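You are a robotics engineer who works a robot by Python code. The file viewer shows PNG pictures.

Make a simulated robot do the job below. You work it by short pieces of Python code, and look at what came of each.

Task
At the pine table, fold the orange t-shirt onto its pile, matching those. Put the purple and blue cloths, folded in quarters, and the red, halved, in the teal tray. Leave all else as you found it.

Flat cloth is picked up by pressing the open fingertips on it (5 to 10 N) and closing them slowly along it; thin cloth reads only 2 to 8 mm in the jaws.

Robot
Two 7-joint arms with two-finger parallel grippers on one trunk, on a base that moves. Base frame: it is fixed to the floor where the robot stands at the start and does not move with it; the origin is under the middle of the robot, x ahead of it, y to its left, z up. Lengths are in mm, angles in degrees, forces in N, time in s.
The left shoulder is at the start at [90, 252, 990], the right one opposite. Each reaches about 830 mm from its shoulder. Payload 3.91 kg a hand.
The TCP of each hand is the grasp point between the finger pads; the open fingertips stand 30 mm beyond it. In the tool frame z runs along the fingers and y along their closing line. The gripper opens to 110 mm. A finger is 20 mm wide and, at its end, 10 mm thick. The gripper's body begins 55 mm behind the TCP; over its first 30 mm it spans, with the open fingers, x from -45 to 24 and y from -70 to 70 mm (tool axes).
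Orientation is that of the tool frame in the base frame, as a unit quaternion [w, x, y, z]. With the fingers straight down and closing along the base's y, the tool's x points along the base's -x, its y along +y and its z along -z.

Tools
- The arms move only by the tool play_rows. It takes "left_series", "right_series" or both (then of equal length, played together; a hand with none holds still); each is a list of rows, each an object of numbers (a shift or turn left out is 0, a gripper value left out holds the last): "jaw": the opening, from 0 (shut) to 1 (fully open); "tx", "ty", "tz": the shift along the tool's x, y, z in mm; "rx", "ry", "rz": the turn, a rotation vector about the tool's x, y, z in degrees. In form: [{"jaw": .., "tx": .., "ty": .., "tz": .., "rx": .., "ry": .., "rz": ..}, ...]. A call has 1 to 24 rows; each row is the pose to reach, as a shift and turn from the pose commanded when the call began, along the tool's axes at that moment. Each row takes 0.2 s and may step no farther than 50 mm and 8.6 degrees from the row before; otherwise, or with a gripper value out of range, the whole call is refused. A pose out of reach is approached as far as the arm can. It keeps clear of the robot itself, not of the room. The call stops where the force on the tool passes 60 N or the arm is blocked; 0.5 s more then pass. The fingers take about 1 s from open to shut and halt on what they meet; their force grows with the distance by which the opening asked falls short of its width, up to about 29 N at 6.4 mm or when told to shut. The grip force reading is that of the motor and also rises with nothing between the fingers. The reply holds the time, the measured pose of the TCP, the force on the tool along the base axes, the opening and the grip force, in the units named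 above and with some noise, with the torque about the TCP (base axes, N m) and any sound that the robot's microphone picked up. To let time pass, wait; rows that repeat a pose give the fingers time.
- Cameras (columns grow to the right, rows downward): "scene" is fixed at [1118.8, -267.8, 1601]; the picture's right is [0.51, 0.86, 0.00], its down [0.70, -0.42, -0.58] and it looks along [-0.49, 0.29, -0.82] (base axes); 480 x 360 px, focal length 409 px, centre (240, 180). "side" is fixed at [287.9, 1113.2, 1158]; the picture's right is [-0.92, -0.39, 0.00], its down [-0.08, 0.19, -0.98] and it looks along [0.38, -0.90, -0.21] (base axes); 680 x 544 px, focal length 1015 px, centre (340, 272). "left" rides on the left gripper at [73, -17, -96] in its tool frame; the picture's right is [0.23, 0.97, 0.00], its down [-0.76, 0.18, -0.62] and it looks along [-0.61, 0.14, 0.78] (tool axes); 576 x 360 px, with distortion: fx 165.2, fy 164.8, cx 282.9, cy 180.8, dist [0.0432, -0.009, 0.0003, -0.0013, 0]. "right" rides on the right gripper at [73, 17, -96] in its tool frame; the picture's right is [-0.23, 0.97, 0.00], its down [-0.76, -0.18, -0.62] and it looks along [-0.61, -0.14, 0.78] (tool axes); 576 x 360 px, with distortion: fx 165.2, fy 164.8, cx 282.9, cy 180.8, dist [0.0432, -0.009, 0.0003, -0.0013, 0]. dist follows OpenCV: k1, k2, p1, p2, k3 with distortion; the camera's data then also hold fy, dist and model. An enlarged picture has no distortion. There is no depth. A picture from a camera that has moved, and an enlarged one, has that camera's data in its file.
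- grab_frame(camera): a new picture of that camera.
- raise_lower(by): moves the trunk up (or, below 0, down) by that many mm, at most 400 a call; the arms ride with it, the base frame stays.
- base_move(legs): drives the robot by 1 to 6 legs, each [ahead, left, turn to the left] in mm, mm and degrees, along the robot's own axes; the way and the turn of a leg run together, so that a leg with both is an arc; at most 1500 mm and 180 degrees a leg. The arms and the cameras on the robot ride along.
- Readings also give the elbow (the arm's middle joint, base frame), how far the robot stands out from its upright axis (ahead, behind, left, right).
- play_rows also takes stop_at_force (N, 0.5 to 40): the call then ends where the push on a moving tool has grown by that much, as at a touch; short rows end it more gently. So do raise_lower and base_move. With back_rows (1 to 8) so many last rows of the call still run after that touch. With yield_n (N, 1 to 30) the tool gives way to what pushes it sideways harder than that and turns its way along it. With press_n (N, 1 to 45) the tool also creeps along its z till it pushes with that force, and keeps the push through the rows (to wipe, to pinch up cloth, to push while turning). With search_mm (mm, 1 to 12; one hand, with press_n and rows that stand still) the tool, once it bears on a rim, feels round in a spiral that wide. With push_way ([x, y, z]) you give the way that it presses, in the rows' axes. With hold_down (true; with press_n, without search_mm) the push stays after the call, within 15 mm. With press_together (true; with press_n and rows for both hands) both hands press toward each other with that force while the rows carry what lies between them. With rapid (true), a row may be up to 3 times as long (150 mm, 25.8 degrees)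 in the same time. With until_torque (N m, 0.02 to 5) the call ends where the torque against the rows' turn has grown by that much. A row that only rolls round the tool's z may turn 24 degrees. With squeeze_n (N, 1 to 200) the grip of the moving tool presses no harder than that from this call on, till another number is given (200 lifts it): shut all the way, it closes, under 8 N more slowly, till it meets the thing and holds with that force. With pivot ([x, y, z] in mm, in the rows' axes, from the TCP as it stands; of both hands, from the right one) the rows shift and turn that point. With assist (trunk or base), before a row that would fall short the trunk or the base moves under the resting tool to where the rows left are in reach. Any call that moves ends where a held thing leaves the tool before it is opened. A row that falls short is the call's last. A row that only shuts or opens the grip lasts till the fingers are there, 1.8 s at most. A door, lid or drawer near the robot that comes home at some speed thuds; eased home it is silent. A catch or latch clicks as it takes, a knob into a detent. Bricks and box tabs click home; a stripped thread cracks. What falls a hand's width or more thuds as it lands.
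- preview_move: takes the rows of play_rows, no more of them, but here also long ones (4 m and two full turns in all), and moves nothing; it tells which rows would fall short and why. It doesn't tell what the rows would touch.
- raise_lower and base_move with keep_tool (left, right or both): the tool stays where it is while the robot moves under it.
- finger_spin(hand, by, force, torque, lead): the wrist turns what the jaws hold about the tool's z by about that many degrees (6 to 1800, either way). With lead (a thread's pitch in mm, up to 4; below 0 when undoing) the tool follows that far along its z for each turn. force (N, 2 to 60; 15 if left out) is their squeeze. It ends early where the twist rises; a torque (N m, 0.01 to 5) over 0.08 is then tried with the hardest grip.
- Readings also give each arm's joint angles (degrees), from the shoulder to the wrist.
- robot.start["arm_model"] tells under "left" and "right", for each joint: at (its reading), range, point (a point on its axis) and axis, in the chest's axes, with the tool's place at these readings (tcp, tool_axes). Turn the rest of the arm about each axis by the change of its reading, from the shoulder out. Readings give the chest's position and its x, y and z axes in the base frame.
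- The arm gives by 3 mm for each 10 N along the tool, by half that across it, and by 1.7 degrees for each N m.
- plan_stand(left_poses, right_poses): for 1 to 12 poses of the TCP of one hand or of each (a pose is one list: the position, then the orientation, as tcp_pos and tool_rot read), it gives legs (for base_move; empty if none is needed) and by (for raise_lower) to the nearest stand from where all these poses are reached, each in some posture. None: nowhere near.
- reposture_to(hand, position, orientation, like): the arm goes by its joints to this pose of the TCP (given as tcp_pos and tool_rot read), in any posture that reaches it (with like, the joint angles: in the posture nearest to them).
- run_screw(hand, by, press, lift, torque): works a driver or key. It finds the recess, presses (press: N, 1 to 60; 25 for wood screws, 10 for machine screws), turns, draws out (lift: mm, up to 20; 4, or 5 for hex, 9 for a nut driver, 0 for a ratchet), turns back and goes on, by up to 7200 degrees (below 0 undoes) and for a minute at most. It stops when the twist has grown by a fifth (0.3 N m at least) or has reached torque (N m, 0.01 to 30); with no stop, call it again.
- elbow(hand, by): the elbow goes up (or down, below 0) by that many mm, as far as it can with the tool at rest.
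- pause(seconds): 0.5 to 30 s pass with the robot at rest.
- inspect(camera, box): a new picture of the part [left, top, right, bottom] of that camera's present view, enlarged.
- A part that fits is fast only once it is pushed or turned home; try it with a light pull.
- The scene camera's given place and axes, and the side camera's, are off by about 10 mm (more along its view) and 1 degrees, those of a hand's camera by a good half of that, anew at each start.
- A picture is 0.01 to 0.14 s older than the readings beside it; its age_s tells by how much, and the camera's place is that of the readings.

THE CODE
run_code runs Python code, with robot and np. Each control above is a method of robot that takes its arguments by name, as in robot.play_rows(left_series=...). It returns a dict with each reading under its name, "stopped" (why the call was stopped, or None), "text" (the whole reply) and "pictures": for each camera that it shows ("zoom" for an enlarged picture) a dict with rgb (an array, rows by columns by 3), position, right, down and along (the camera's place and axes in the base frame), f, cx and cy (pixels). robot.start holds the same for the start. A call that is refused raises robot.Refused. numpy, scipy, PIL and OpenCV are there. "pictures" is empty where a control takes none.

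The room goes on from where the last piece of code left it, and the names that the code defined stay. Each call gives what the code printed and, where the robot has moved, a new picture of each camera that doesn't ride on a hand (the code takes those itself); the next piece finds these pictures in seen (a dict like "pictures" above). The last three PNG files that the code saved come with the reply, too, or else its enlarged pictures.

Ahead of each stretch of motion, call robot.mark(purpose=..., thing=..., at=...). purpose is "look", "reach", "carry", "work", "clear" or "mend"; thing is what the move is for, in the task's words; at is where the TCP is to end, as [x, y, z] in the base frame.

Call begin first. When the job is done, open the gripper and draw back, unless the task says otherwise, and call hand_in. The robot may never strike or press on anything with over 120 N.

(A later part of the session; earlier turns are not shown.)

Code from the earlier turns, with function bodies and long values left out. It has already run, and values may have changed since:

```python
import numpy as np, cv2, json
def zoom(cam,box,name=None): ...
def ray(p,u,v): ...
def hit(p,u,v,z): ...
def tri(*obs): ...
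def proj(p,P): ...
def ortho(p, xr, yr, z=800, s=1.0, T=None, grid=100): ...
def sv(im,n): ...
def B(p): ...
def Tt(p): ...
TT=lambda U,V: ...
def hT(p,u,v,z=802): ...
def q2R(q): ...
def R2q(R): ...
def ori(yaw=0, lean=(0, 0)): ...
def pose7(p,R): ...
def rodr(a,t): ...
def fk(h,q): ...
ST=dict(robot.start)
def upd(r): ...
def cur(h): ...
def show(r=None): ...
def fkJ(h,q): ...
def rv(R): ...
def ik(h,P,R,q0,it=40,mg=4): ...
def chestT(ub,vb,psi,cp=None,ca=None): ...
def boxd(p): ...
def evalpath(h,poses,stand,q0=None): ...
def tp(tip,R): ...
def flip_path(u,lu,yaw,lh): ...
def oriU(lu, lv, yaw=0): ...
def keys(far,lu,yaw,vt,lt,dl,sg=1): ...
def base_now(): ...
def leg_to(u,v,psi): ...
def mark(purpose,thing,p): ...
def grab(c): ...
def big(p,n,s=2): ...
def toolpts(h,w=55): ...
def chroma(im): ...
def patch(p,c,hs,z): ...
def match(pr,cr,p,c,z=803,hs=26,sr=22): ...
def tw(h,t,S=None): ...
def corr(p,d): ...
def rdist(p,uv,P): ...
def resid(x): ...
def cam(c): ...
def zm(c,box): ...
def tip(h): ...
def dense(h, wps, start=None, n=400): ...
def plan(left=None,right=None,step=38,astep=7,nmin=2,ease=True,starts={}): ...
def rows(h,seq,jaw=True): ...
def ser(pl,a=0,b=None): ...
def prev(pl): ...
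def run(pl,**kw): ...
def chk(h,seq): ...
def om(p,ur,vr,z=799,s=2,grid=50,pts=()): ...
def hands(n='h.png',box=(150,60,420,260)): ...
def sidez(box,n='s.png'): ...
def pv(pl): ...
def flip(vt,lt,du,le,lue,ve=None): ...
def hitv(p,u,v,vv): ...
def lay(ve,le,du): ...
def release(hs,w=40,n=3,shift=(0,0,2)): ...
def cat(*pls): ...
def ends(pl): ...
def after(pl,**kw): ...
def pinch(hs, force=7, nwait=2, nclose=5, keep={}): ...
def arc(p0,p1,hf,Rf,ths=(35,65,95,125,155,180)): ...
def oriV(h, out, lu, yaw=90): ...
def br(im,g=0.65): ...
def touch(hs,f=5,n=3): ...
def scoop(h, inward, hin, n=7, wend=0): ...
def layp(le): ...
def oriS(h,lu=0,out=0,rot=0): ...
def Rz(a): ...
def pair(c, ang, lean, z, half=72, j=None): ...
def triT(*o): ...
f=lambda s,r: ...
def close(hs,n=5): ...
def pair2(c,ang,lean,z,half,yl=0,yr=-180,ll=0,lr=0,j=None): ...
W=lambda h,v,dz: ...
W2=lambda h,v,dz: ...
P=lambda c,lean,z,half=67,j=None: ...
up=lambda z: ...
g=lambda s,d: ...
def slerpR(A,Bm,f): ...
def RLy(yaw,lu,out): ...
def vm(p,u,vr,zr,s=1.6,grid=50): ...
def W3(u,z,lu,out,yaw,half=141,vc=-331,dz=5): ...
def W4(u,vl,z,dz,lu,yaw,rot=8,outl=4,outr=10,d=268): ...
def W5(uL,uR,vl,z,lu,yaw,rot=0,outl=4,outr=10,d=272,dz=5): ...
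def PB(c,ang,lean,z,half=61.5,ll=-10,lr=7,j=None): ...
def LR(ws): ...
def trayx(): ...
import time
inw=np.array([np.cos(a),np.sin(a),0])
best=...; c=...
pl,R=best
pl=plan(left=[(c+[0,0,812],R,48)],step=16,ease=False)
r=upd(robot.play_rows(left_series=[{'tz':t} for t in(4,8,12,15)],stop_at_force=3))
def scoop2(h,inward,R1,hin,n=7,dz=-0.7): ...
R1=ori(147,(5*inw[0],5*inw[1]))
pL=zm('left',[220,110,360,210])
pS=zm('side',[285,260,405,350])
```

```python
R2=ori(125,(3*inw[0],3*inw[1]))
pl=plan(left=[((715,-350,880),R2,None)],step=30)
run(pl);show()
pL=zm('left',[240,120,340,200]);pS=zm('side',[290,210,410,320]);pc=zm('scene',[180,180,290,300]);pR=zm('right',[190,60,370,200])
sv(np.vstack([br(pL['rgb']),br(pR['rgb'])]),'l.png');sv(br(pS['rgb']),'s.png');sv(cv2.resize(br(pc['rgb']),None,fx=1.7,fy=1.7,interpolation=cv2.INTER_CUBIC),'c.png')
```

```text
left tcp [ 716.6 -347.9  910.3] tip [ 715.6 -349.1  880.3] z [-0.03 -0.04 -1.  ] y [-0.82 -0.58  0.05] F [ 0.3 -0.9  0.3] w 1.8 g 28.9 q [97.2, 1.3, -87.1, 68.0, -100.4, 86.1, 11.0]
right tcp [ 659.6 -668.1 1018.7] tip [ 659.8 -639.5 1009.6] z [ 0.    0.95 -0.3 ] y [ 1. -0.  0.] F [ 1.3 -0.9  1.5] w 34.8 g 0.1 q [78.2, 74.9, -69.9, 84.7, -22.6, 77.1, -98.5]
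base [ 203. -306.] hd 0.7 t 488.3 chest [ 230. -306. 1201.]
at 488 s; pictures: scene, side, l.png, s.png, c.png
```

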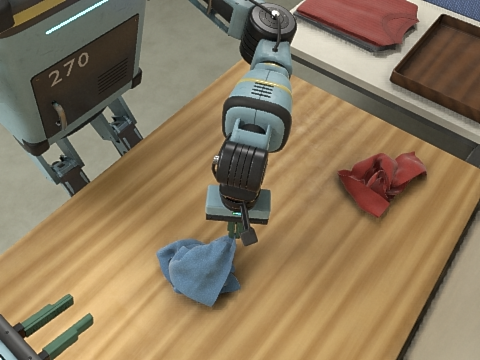

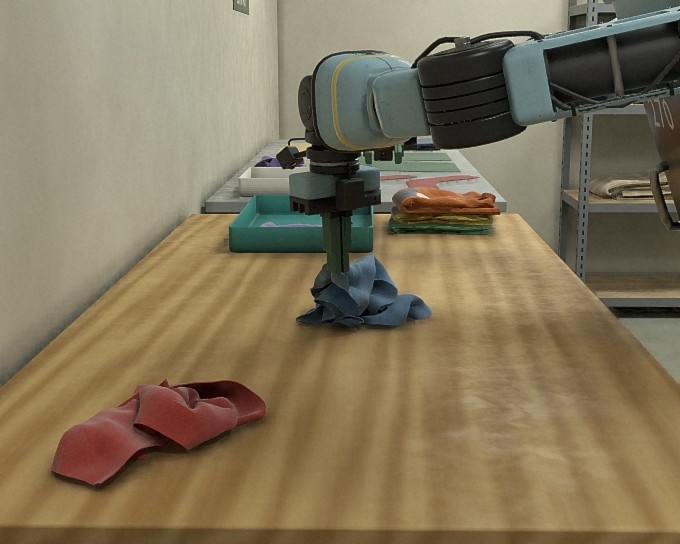

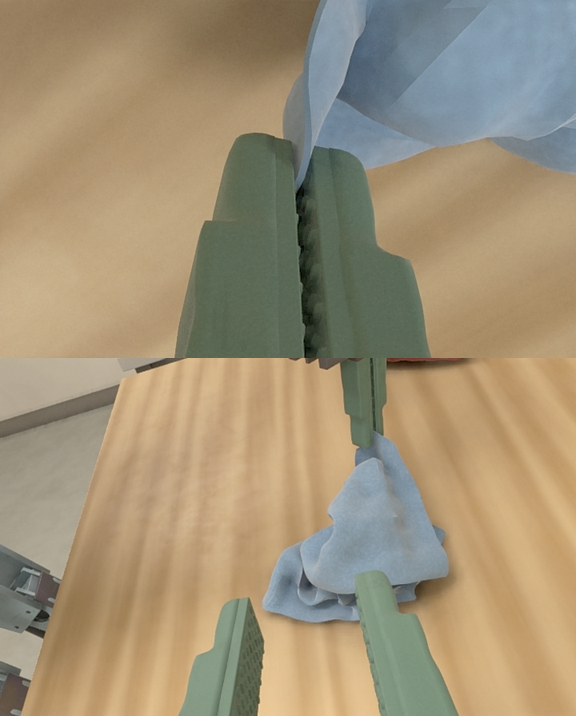

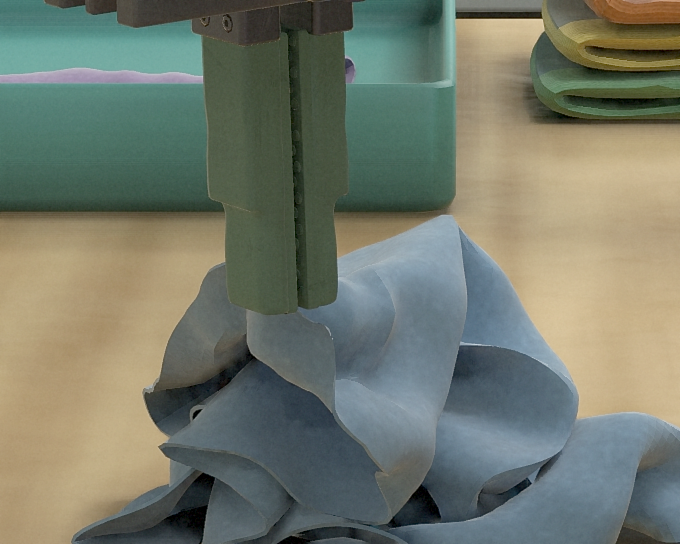

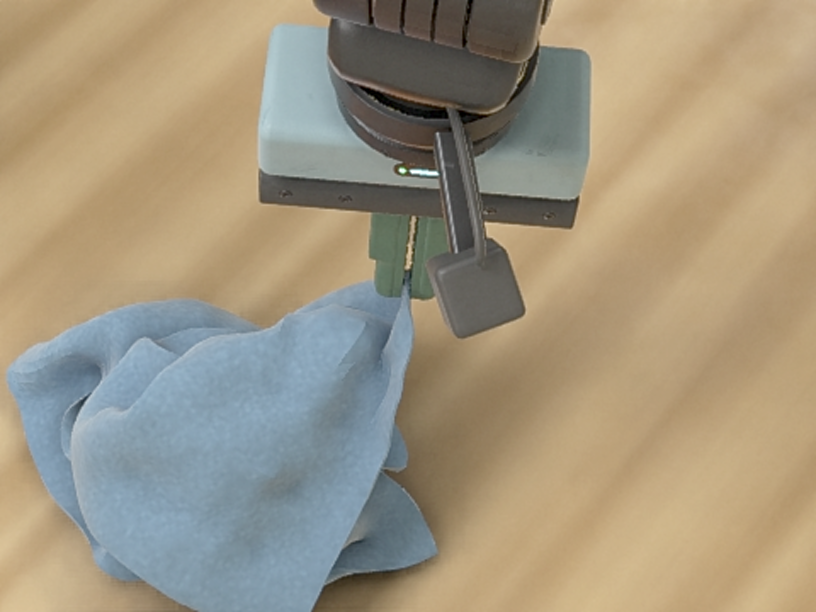

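```python
for z in(1240,1290):
  for out in(30,40,50):
    pl=plan(left=[((700,-385,1020),oriS('left',3,out*.4,12),None),((690,-380,z),oriS('left',8,out,0),None)],step=36)
    print(z,out,pv(pl))
```

```text
1240 30 (12, 'every row is in reach')
1240 40 (12, 'every row is in reach')
1240 50 (12, 'every row is in reach')
1290 30 (13, 'every row is in reach')
1290 40 (13, 'every row is in reach')
1290 50 (13, 'every row is in reach')
at 488 s; pictures: scene, side
```

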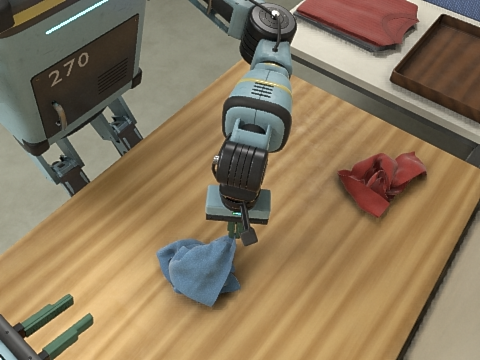

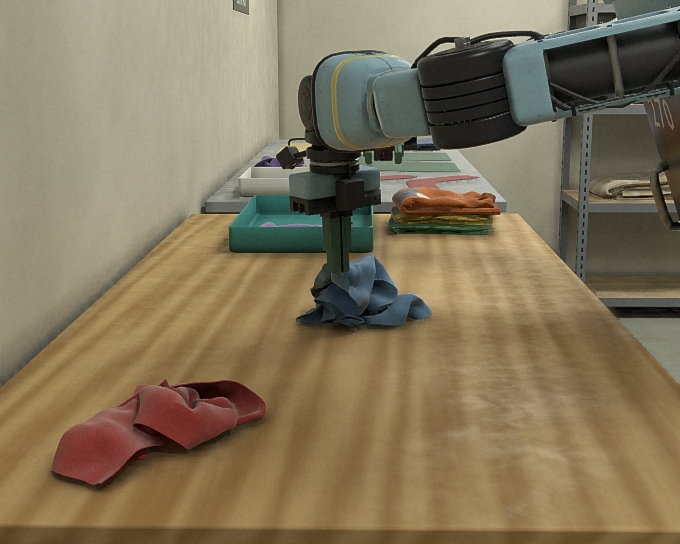

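```python
pl=plan(left=[((700,-385,1020),oriS('left',3,12,12),None),((690,-380,1288),oriS('left',8,30,0),None)],right=[((675,-580,990),oriS('right',0,72,0),34)],step=32)
mark('mend','blue cloth',(690,-380,1288))
run(pl);show()
time.sleep(1.0)
pc=zm('scene',[130,40,300,290]);pS=zm('side',[290,40,470,320]);pR=cam('right');pL=zm('left',[240,120,340,200])
sv(np.hstack([cv2.resize(br(pc['rgb']),(725,544),interpolation=cv2.INTER_CUBIC),br(pS['rgb'])]),'c.png');big(pR,'r.png',2);sv(br(pL['rgb']),'l.png')
```

```text
left tcp [ 685.1 -364.5 1314.3] tip [ 688.6 -379.4 1288.5] z [ 0.12 -0.5  -0.86] y [-0.99  0.01 -0.14] F [-0.1 -0.9 -0.3] w 1.8 g 29.4 q [125.5, 6.1, -58.6, 73.7, -81.1, 94.5, -18.5]
right tcp [ 675.2 -609.4  999.4] tip [ 675.3 -580.8  990.3] z [ 0.    0.95 -0.3 ] y [ 1. -0. -0.] F [ 1.1 -0.7  1.2] w 34.8 g 0.1 q [77.0, 69.6, -70.0, 88.4, -25.5, 68.7, -95.9]
base [ 203. -306.] hd 0.7 t 491.4 chest [ 230. -306. 1201.]
at 493 s; pictures: scene, side, c.png, r.png, l.png
```

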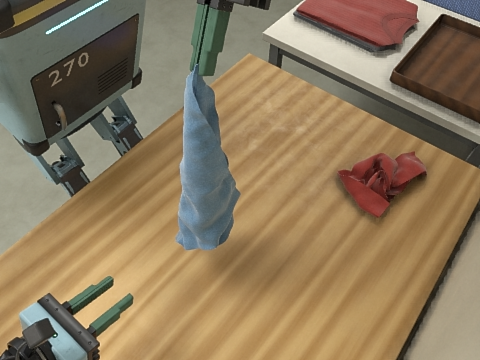

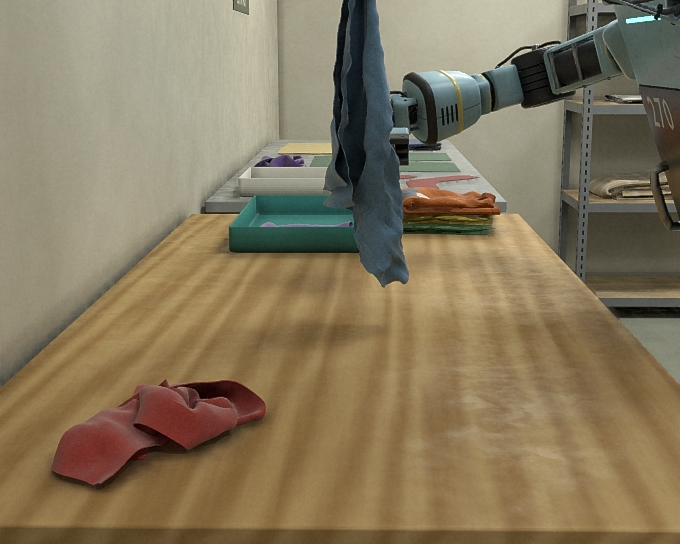

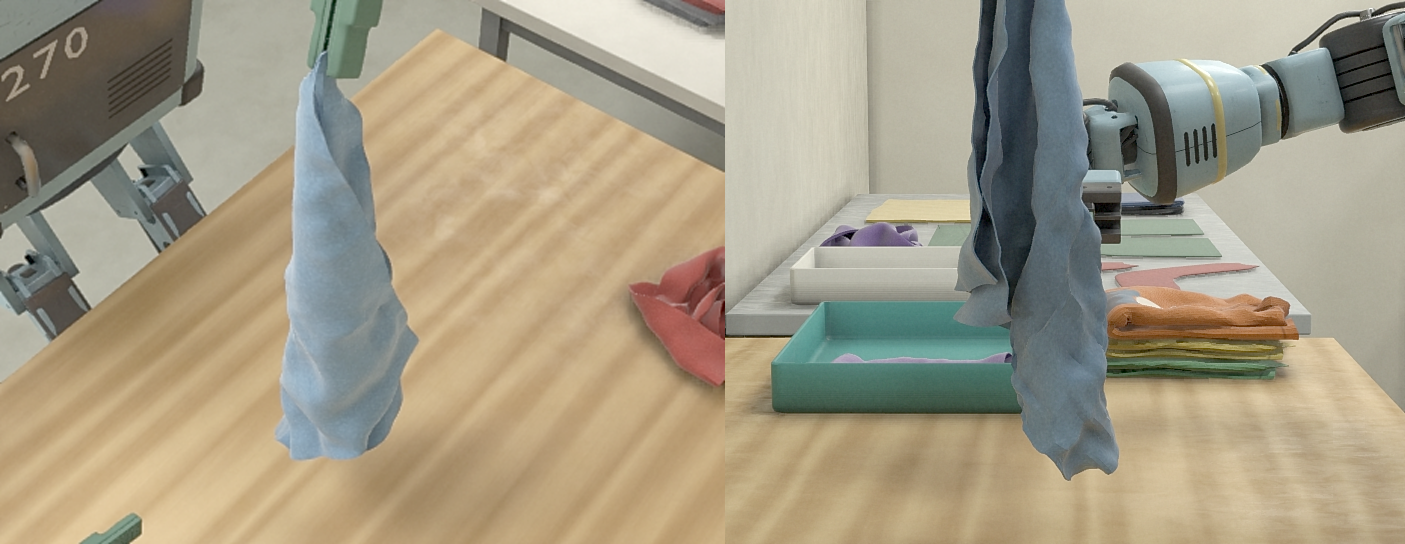

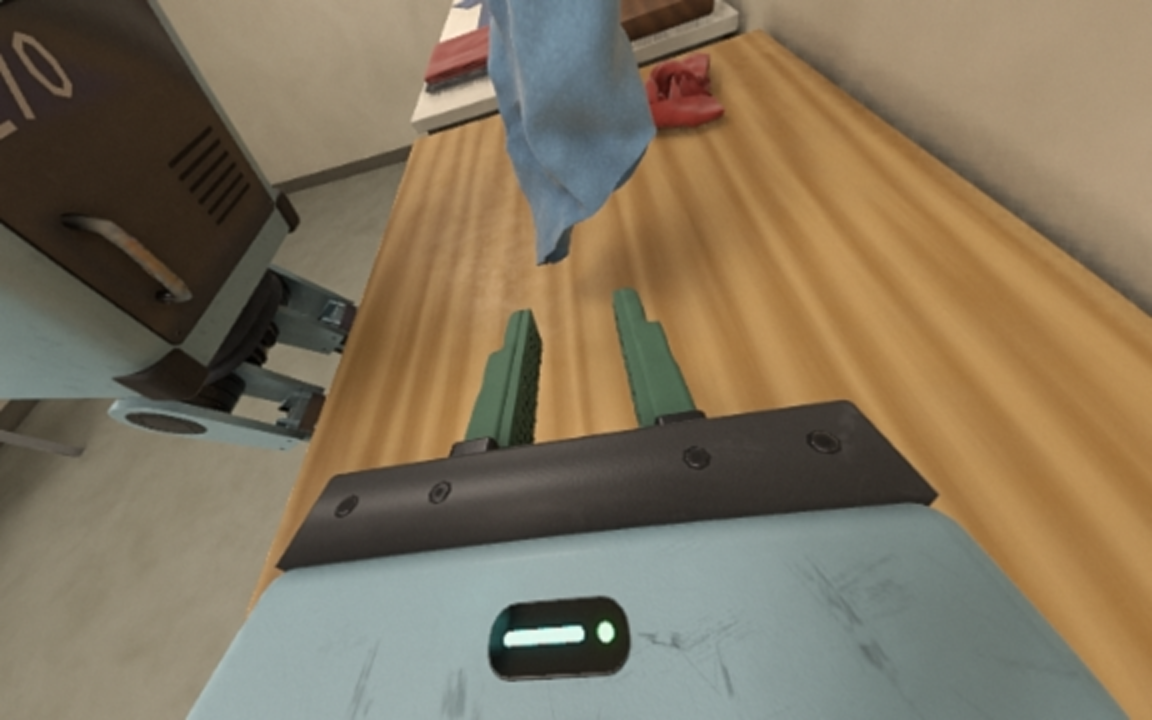

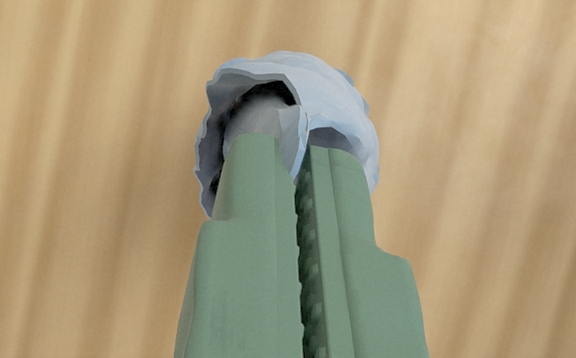

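```python
pS=zm('side',[305,120,425,230]);pS2=zm('side',[290,0,430,300]);pc=zm('scene',[155,140,275,265]);pc2=zm('scene',[160,50,250,170])
sv(np.hstack([br(pS['rgb'],.55),br(pS2['rgb'],.55)]),'s.png');sv(cv2.resize(np.hstack([br(pc['rgb']),br(pc2['rgb'])]),None,fx=1.5,fy=1.5,interpolation=cv2.INTER_CUBIC),'c.png')
```

```text
at 495 s; pictures: s.png, c.png
```

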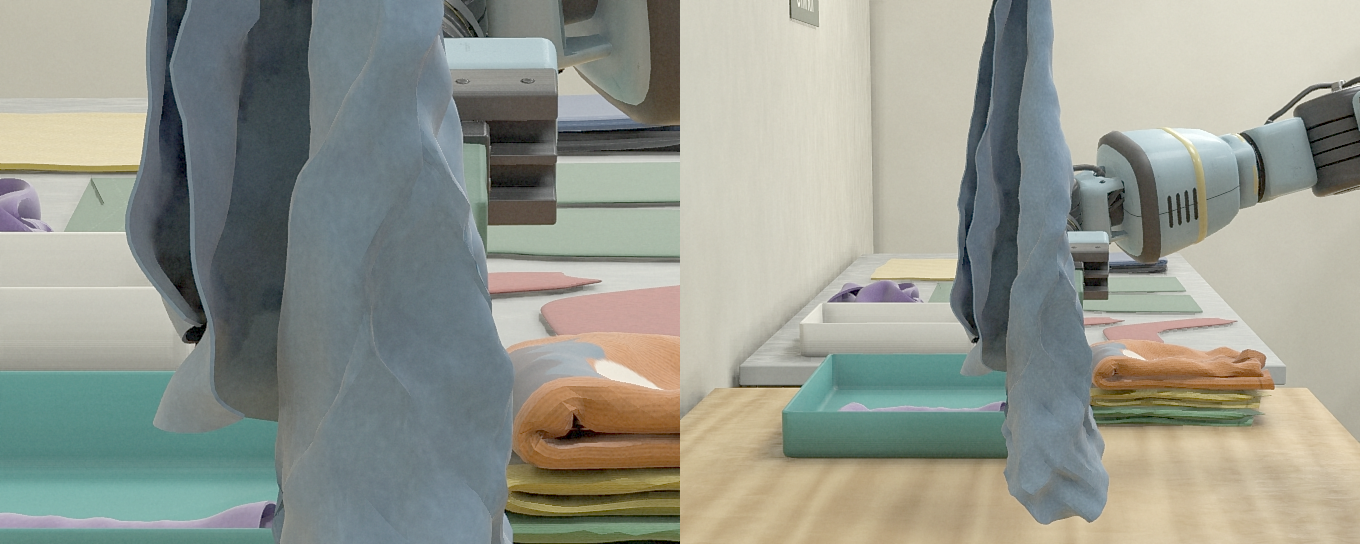

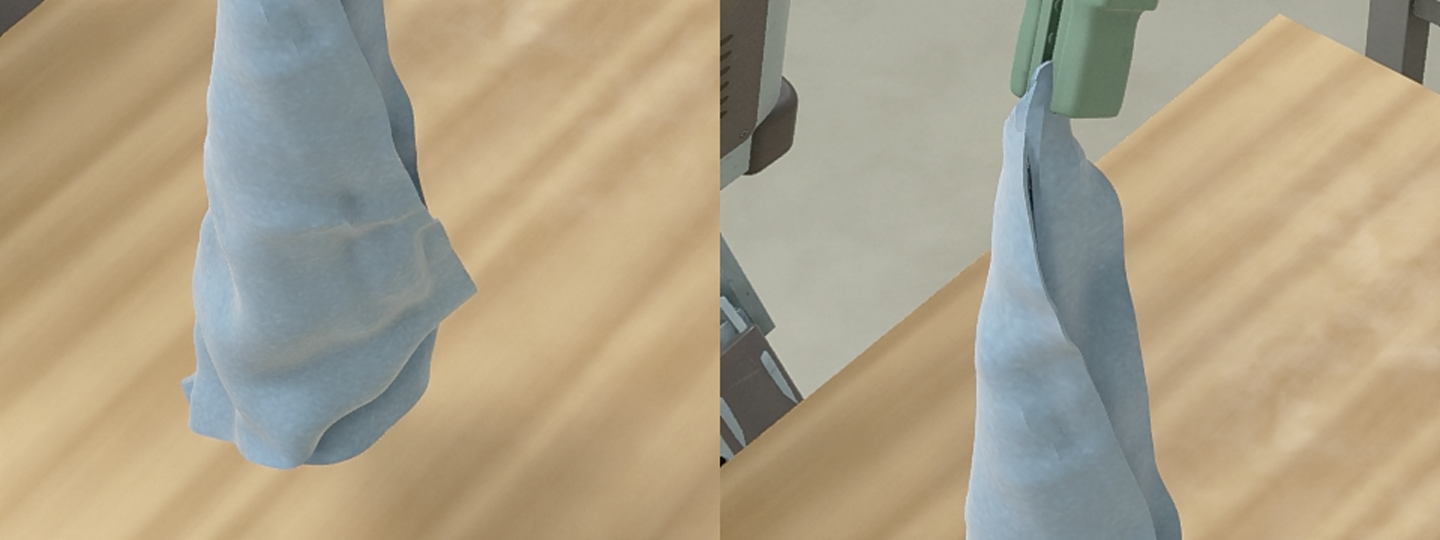

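```python
print(triT((pc,477/1.5,293/1.5),(pS,188,340)))
for yaw in(0,-20,-40,-60):
  for lu,lv in((28,-10),(30,0),(20,-20)):
    Rl=ori(yaw,(lu,lv))
    pl=plan(left=[((680,-370,1288),ori(45,(18,-22)),None),((680,-365,1288),Rl,None)])
    t=pv(pl);print(yaw,lu,lv,t[0],t[1][:130])
```

```text
(array([ 724., -345.,  985.]), [4.6, 4.6])
0 28 -10 16 every row is in reach
0 30 0 16 every row is in reach
0 20 -20 15 every row is in reach
-20 28 -10 18 every row is in reach
-20 30 0 19 every row is in reach
-20 20 -20 18 every row is in reach
-40 28 -10 21 every row is in reach
-40 30 0 22 every row is in reach
-40 20 -20 21 every row is in reach
-60 28 -10 24 every row is in reach
-60 30 0 24 every row is in reach
-60 20 -20 23 every row is in reach
at 496 s; pictures: scene, side
```

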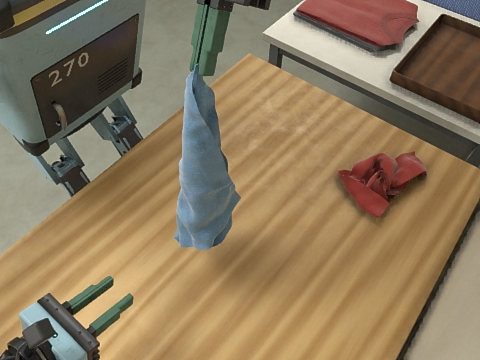

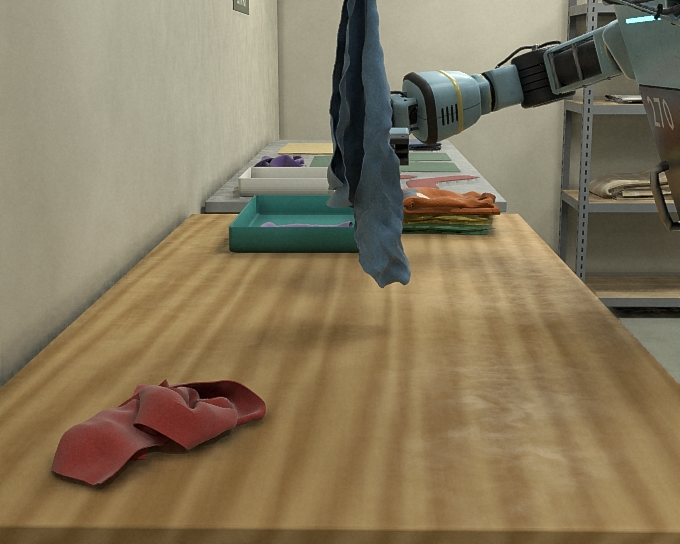

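```python
Rl=ori(-45,(14,-22))
pl=plan(left=[((685,-372,1288),ori(25,(12,-25)),None),((680,-365,1290),Rl,None)],astep=8.2)
print(pv(pl));run(pl);show()
time.sleep(1.2)
pc=zm('scene',[150,140,275,270]);pS=zm('side',[290,100,470,300]);pR=zm('right',[200,0,380,150]);pc2=zm('scene',[160,50,250,170])
sv(cv2.resize(np.hstack([br(pc['rgb']),br(pc2['rgb'])]),None,fx=1.5,fy=1.5,interpolation=cv2.INTER_CUBIC),'c.png');sv(br(pS['rgb'],.55),'s.png');sv(cv2.resize(br(pR['rgb']),None,fx=1.5,fy=1.5,interpolation=cv2.INTER_CUBIC),'r.png')
```

```text
(18, 'every row is in reach')
left tcp [ 672.2 -353.6 1315.7] tip [ 679.5 -364.9 1288.9] z [ 0.24 -0.38 -0.89] y [ 0.72  0.69 -0.1 ] F [-0.1 -0.9  0.1] w 1.8 g 29.5 q [127.4, 6.2, -59.1, 79.5, -87.3, 99.7, -147.4]
right tcp [ 675.2 -609.4  999.5] tip [ 675.3 -580.8  990.4] z [ 0.    0.95 -0.3 ] y [ 1. -0. -0.] F [ 1.2 -0.8  1.3] w 34.8 g 0.0 q [77.0, 69.6, -70.0, 88.4, -25.5, 68.7, -95.9]
base [ 203. -306.] hd 0.7 t 500.5 chest [ 230. -306. 1201.]
at 502 s; pictures: scene, side, c.png, s.png, r.png
```

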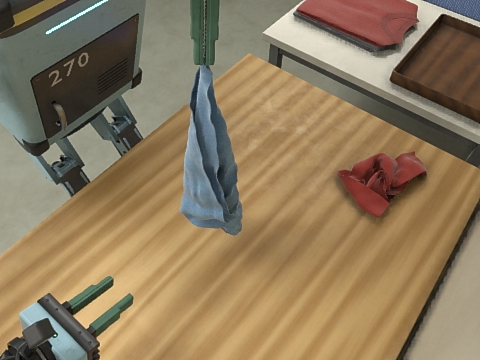

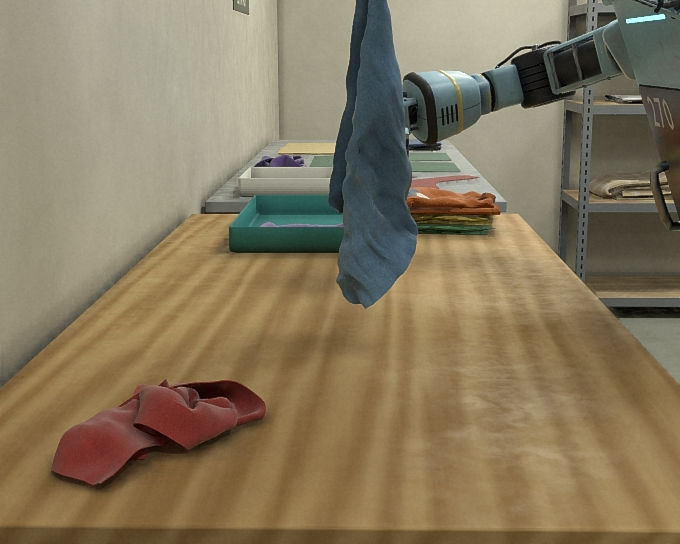

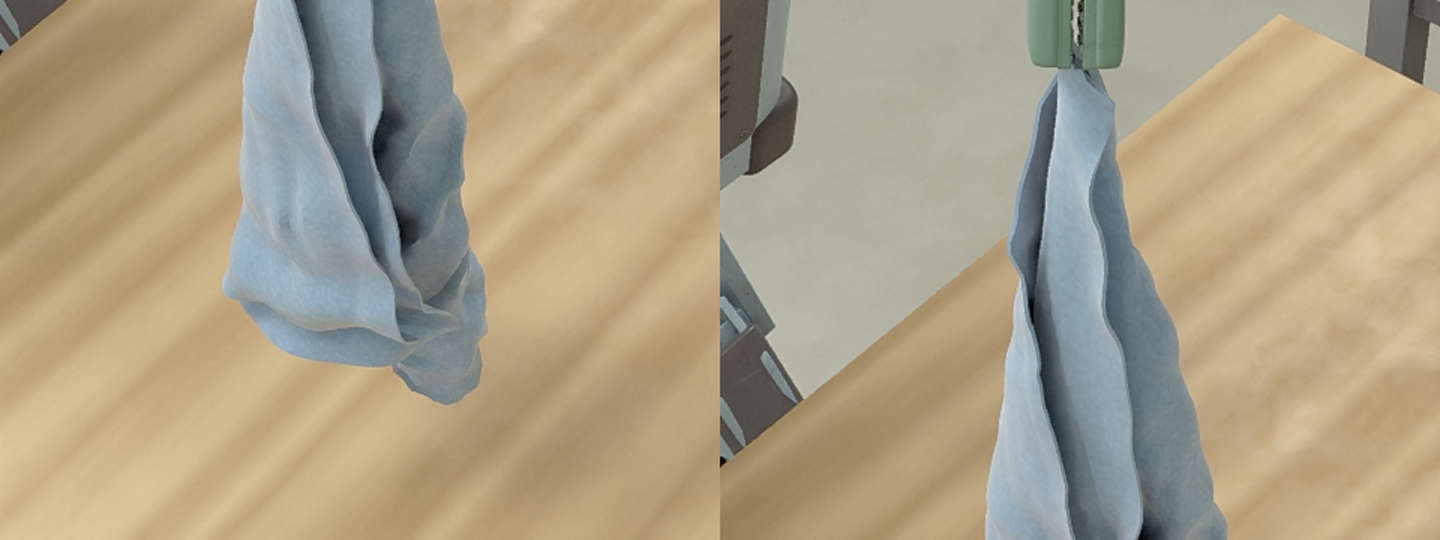

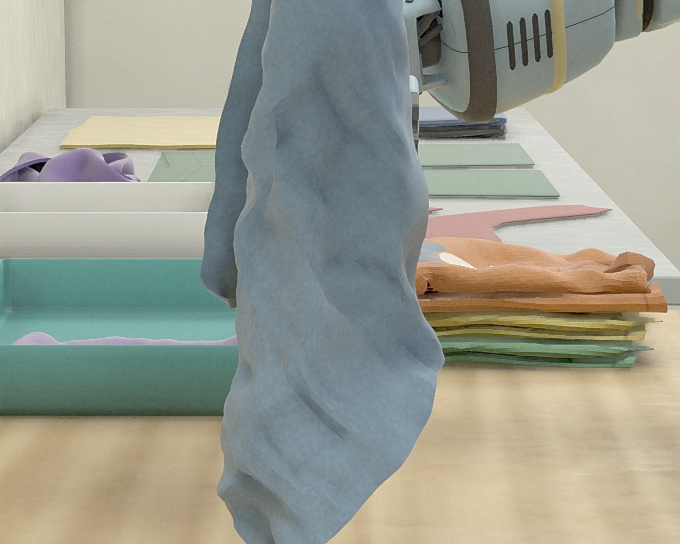

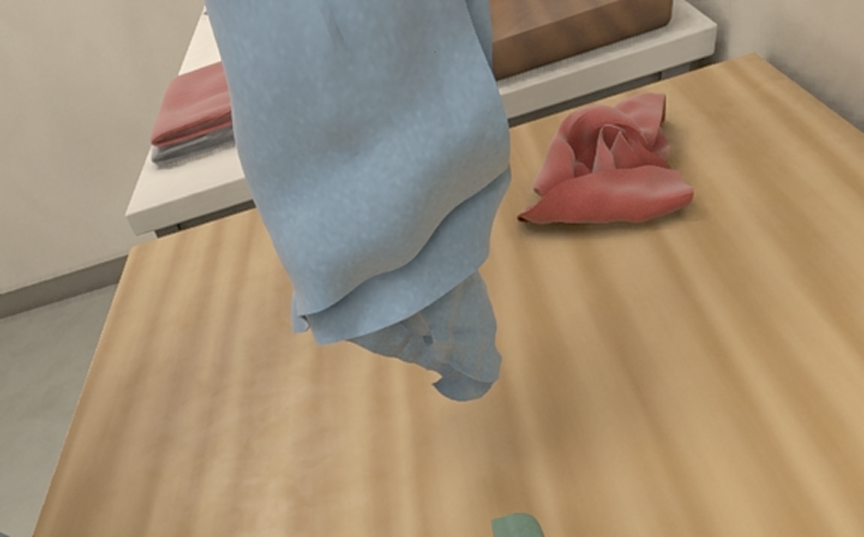

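```python
print(triT((pc,403/1.5,340/1.5),(pR,510/1.5,168/1.5)), triT((pc,225/1.5,290/1.5),(pR,305/1.5,315/1.5)))
print([j['range'] for j in robot.start['arm_model']['left']['joints']] if 'joints' in robot.start['arm_model']['left'] else robot.start['arm_model']['left'].keys())
for P_ in((680,-365,1290),(640,-420,1290),(600,-400,1290),(600,-440,1290)):
  for yaw in(-70,-85,-100):
    for ln in((14,-22),(0,-32)):
      t=pv(plan(left=[(P_,ori(yaw,ln),None)]));print(P_,yaw,ln,t[1][:125])
for rot in(20,35,50):
  for out in (72,55):
    t=pv(plan(right=[((670,-490,1000),oriS('right',0,out,rot),None),((640,-440,1000),oriS('right',0,out,rot),None)]));print(rot,out,t[1][:125])
```

```text
(array([ 728., -396., 1001.]), [1.6, 1.6]) (array([ 639., -414.,  975.]), [1.9, 1.9])
dict_keys(['at', 'range', 'point', 'axis', 'slides', 'tcp', 'tool_axes'])
(680, -365, 1290) -70 (14, -22) every row is in reach
(680, -365, 1290) -70 (0, -32) every row is in reach
(680, -365, 1290) -85 (14, -22) left hand would fall short: row 5, 6, 7 (row 5: joint 7 at its end (1 is at the shoulder); short by 0.0 mm and 5.0 degrees; a
(680, -365, 1290) -85 (0, -32) left hand would fall short: row 5, 6, 7 (row 5: joint 7 at its end (1 is at the shoulder); short by 1.0 mm and 6.0 degrees; a
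(680, -365, 1290) -100 (14, -22) left hand would fall short: row 5, 6, 7, 8, 9 (row 5: joint 7 at its end (1 is at the shoulder); short by 0.0 mm and 6.0 degr
(680, -365, 1290) -100 (0, -32) left hand would fall short: row 5, 6, 7, 8, 9 (row 5: joint 7 at its end (1 is at the shoulder); short by 1.0 mm and 6.0 degr
(640, -420, 1290) -70 (14, -22) every row is in reach
(640, -420, 1290) -70 (0, -32) every row is in reach
(640, -420, 1290) -85 (14, -22) left hand would fall short: row 6, 7 (row 6: joint 7 at its end (1 is at the shoulder); short by 11.0 mm and 7.0 degrees; ano
(640, -420, 1290) -85 (0, -32) left hand would fall short: row 6, 7 (row 6: joint 7 at its end (1 is at the shoulder); short by 13.0 mm and 8.0 degrees; ano
(640, -420, 1290) -100 (14, -22) left hand would fall short: row 5, 6, 7, 8, 9 (row 5: joint 7 at its end (1 is at the shoulder); short by 4.0 mm and 2.0 degr
(640, -420, 1290) -100 (0, -32) left hand would fall short: row 6, 7, 8, 9 (row 6: joint 7 at its end (1 is at the shoulder); short by 11.0 mm and 9.0 degree
(600, -400, 1290) -70 (14, -22) every row is in reach
(600, -400, 1290) -70 (0, -32) every row is in reach
(600, -400, 1290) -85 (14, -22) every row is in reach
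(600, -400, 1290) -85 (0, -32) left hand would fall short: row 7 (row 7: joint 7 at its end (1 is at the shoulder); short by 5.0 mm and 2.0 degrees; another
(600, -400, 1290) -100 (14, -22) left hand would fall short: row 6, 7, 8, 9 (row 6: joint 7 at its end (1 is at the shoulder); short by 7.0 mm and 4.0 degrees
(600, -400, 1290) -100 (0, -32) left hand would fall short: row 6, 7, 8, 9 (row 6: joint 7 at its end (1 is at the shoulder); short by 6.0 mm and 4.0 degrees
(600, -440, 1290) -70 (14, -22) every row is in reach
(600, -440, 1290) -70 (0, -32) every row is in reach
(600, -440, 1290) -85 (14, -22) left hand would fall short: row 7 (row 7: joint 7 at its end (1 is at the shoulder); short by 6.0 mm and 2.0 degrees; another
(600, -440, 1290) -85 (0, -32) left hand would fall short: row 7 (row 7: joint 7 at its end (1 is at the shoulder); short by 10.0 mm and 4.0 degrees; anothe
(600, -440, 1290) -100 (14, -22) left hand would fall short: row 6, 7, 8, 9 (row 6: joint 7 at its end (1 is at the shoulder); short by 9.0 mm and 4.0 degrees
(600, -440, 1290) -100 (0, -32) left hand would fall short: row 6, 7, 8, 9 (row 6: joint 7 at its end (1 is at the shoulder); short by 9.0 mm and 5.0 degrees
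20 72 every row is in reach
20 55 every row is in reach
35 72 every row is in reach
35 55 every row is in reach
50 72 every row is in reach
50 55 every row is in reach
at 504 s; pictures: scene, side
```

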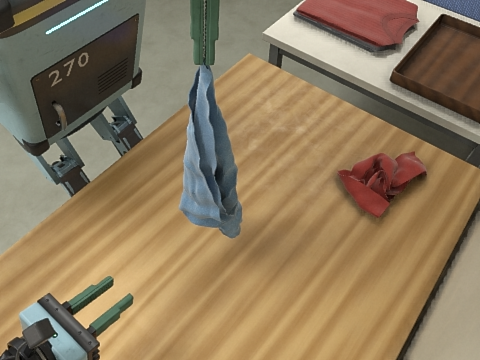

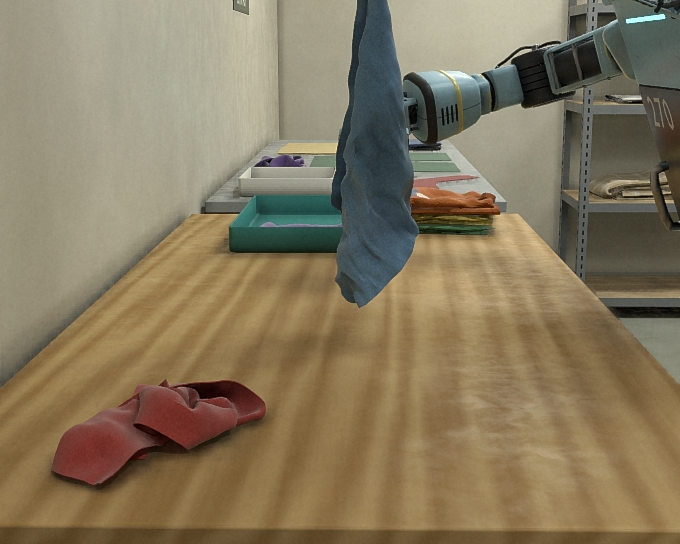

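```python
Rl=ori(-83,(14,-22));Rr=oriS('right',0,72,50)
pl=plan(left=[((602,-392,1290),Rl,None)],right=[((690,-515,1030),Rr,22)],astep=6,step=25)
t=pv(pl);print(t)
mark('mend','blue cloth',(690,-515,1030))
if 'every row' in t[1]:
    run(pl);show()
    time.sleep(1.2)
    pc=zm('scene',[110,125,235,255]);pS=zm('side',[330,100,510,300]);pR=zm('right',[200,30,380,180])
    sv(cv2.resize(br(pc['rgb']),None,fx=2,fy=2,interpolation=cv2.INTER_CUBIC),'c.png');sv(br(pS['rgb'],.55),'s.png');sv(cv2.resize(br(pR['rgb']),None,fx=2,fy=2,interpolation=cv2.INTER_CUBIC),'r.png')
```

```text
(10, 'every row is in reach')
left tcp [ 595.  -381.6 1317. ] tip [ 602.  -392.6 1290. ] z [ 0.23 -0.37 -0.9 ] y [0.97 0.15 0.19] F [ 0.1 -1.   0.1] w 1.8 g 29.1 q [128.9, 3.4, -57.1, 89.9, -84.7, 101.3, -171.9]
right tcp [ 711.1 -532.4 1038.3] tip [ 689.2 -514.2 1028.9] z [-0.73  0.61 -0.31] y [ 0.64  0.77 -0.  ] F [ 2.1 -0.3  1.2] w 23.2 g 0.0 q [112.3, 28.8, -120.2, 46.4, -9.8, 115.2, -122.7]
base [ 203. -306.] hd 0.7 t 507.0 chest [ 230. -306. 1201.]
at 508 s; pictures: scene, side, c.png, s.png, r.png
```

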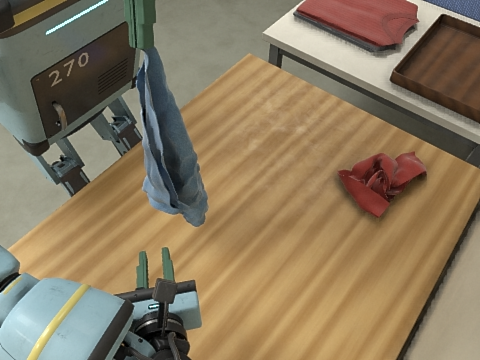

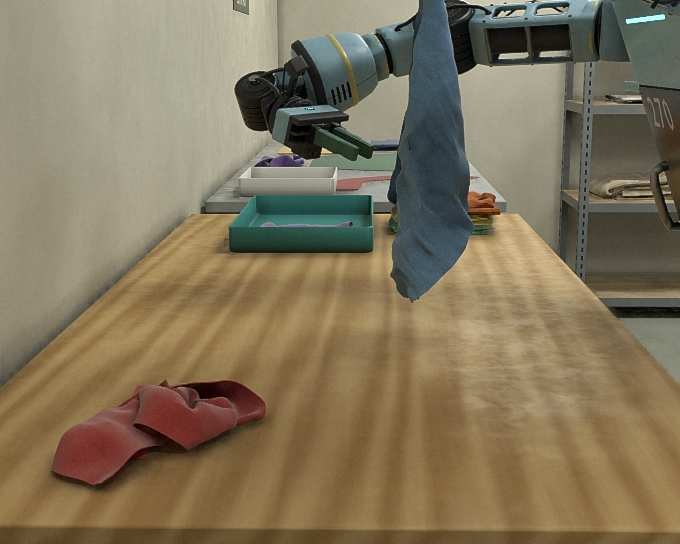

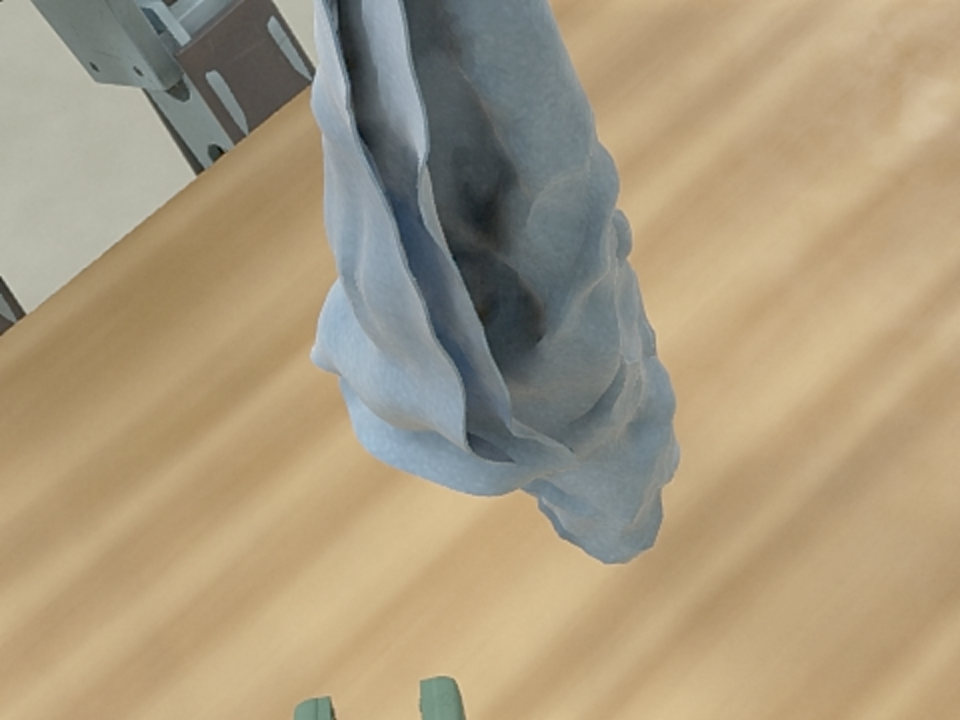

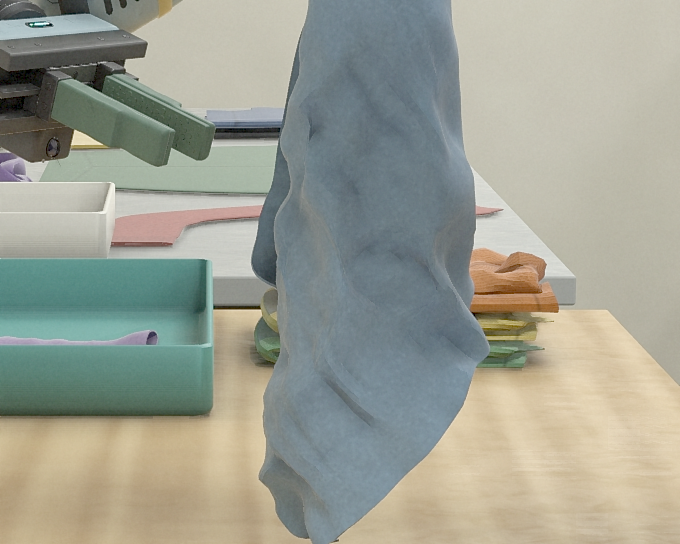

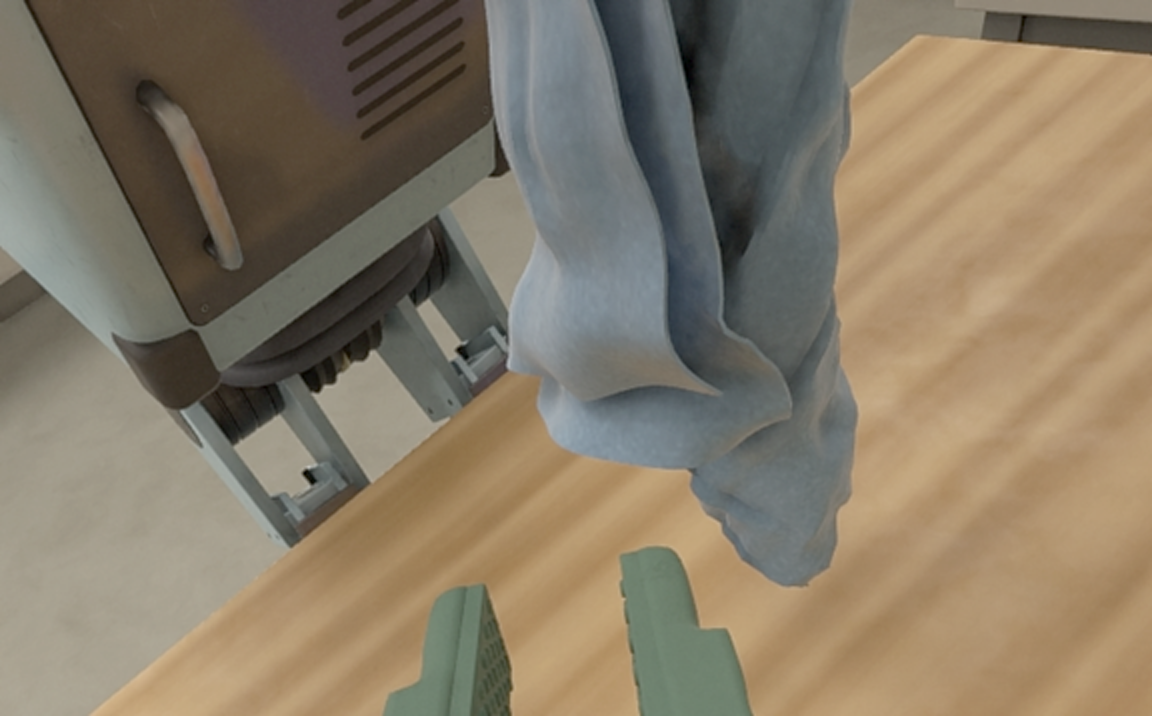

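```python
pts={'corner':((518,462),(721,394)),'bend':((467,447),(668,340)),'up':((462,385),(665,240)),'E2bend':((512,420),(724,325)),'E2c':((578,460),(791,418)),'bot':((400,428),(590,400)),'fold':((312,358),(509,368))}
p0,R0=cur('right');t0=tip('right')
for k,(a_,b_) in pts.items():
    x,e=tri((pc,a_[0]/2,a_[1]/2),(pR,b_[0]/2,b_[1]/2));x=Tt(x);print(k,x.round(),e,'tool',(R0.T@(x-t0)).round())
pc=zm('scene',[110,125,235,255]);pR=zm('right',[200,30,380,180])
sv(cv2.resize(br(pc['rgb']),None,fx=2,fy=2,interpolation=cv2.INTER_CUBIC),'c.png');sv(cv2.resize(br(pR['rgb']),None,fx=2,fy=2,interpolation=cv2.INTER_CUBIC),'r.png')
```

```text
corner [ 652. -423. 1002.] [0.4, 0.4] tool [ 2. 46. 91.]
bend [ 649. -438. 1026.] [0.2, 0.2] tool [22. 33. 77.]
up [ 642. -430. 1044.] [0.2, 0.2] tool [42. 35. 81.]
E2bend [ 649. -420. 1019.] [0.4, 0.4] tool [19. 47. 90.]
E2c [ 658. -403.  984.] [0.9, 0.9] tool [-13.  65. 104.]
bot [ 609. -434.  992.] [0.4, 0.4] tool [  0.  11. 119.]
fold [ 564. -429.  984.] [1.3, 1.3] tool [  5. -15. 157.]
at 508 s; pictures: c.png, r.png
```

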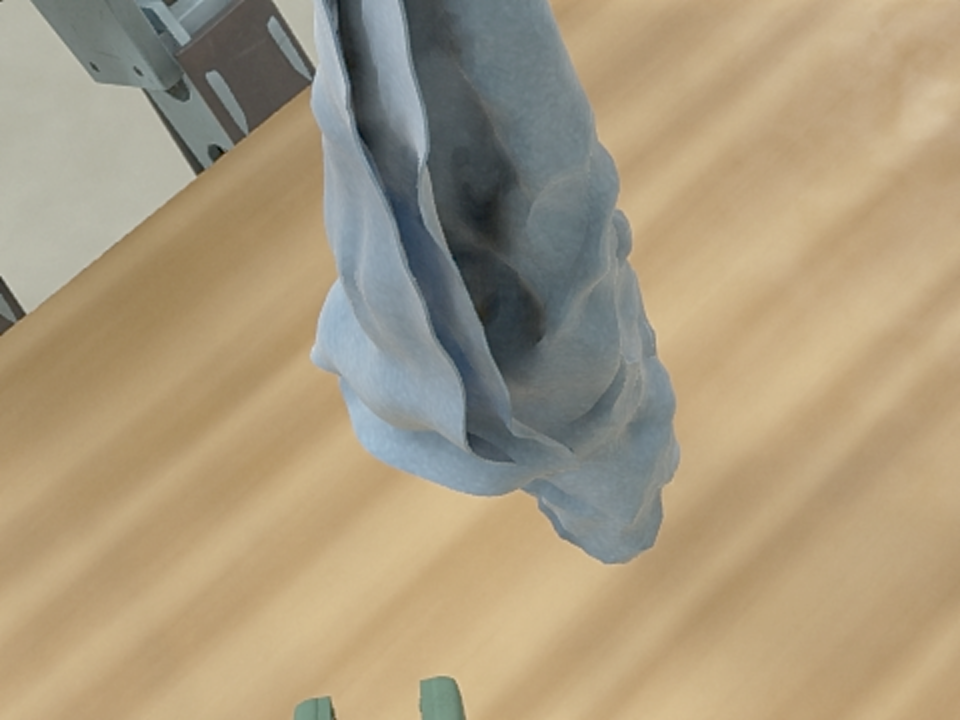

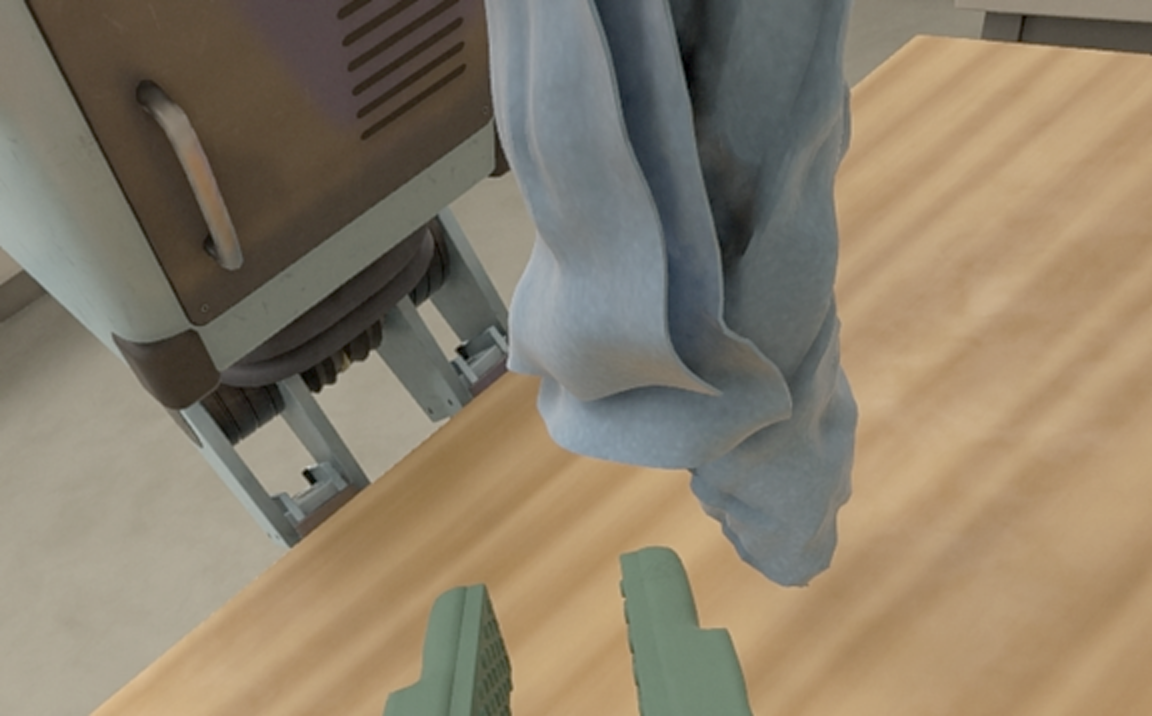

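```python
w=24
for rot in(62,56,50):
    Rr=oriS('right',0,70,rot);y=Rr[:,1];off=y*(w/2+5)
    W=[(np.array(q,float)-off,Rr,w) for q in((678,-435,1032),(650,-429,1024),(625,-428,1014))]
    pl=plan(right=W,step=16,astep=4)
    t=pv(pl);print(rot,t)
    if 'every row' in t[1]:break
mark('mend','blue cloth',W[-1][0])
run(pl);show()
pc=zm('scene',[120,145,215,240]);pR=zm('right',[225,90,355,210])
sv(cv2.resize(br(pc['rgb']),None,fx=2,fy=2,interpolation=cv2.INTER_CUBIC),'c.png');sv(cv2.resize(br(pR['rgb']),None,fx=2,fy=2,interpolation=cv2.INTER_CUBIC),'r.png')
```

```text
62 (10, 'every row is in reach')
left tcp [ 595.3 -381.  1317.5] tip [ 602.3 -392.1 1290.5] z [ 0.23 -0.37 -0.9 ] y [0.97 0.15 0.19] F [-0.  -1.3  0.2] w 1.8 g 28.7 q [129.0, 3.4, -57.0, 89.8, -84.7, 101.4, -171.9]
right tcp [ 642.7 -456.  1024.7] tip [ 617.8 -442.7 1014.4] z [-0.83  0.44 -0.34] y [ 0.47  0.88 -0.  ] F [ 2.8 -0.6  1.2] w 23.2 g 0.1 q [115.4, 29.1, -119.2, 70.5, -14.4, 102.2, -120.7]
base [ 203. -306.] hd 0.7 t 510.4 chest [ 231. -306. 1200.]
at 510 s; pictures: scene, side, c.png, r.png
```

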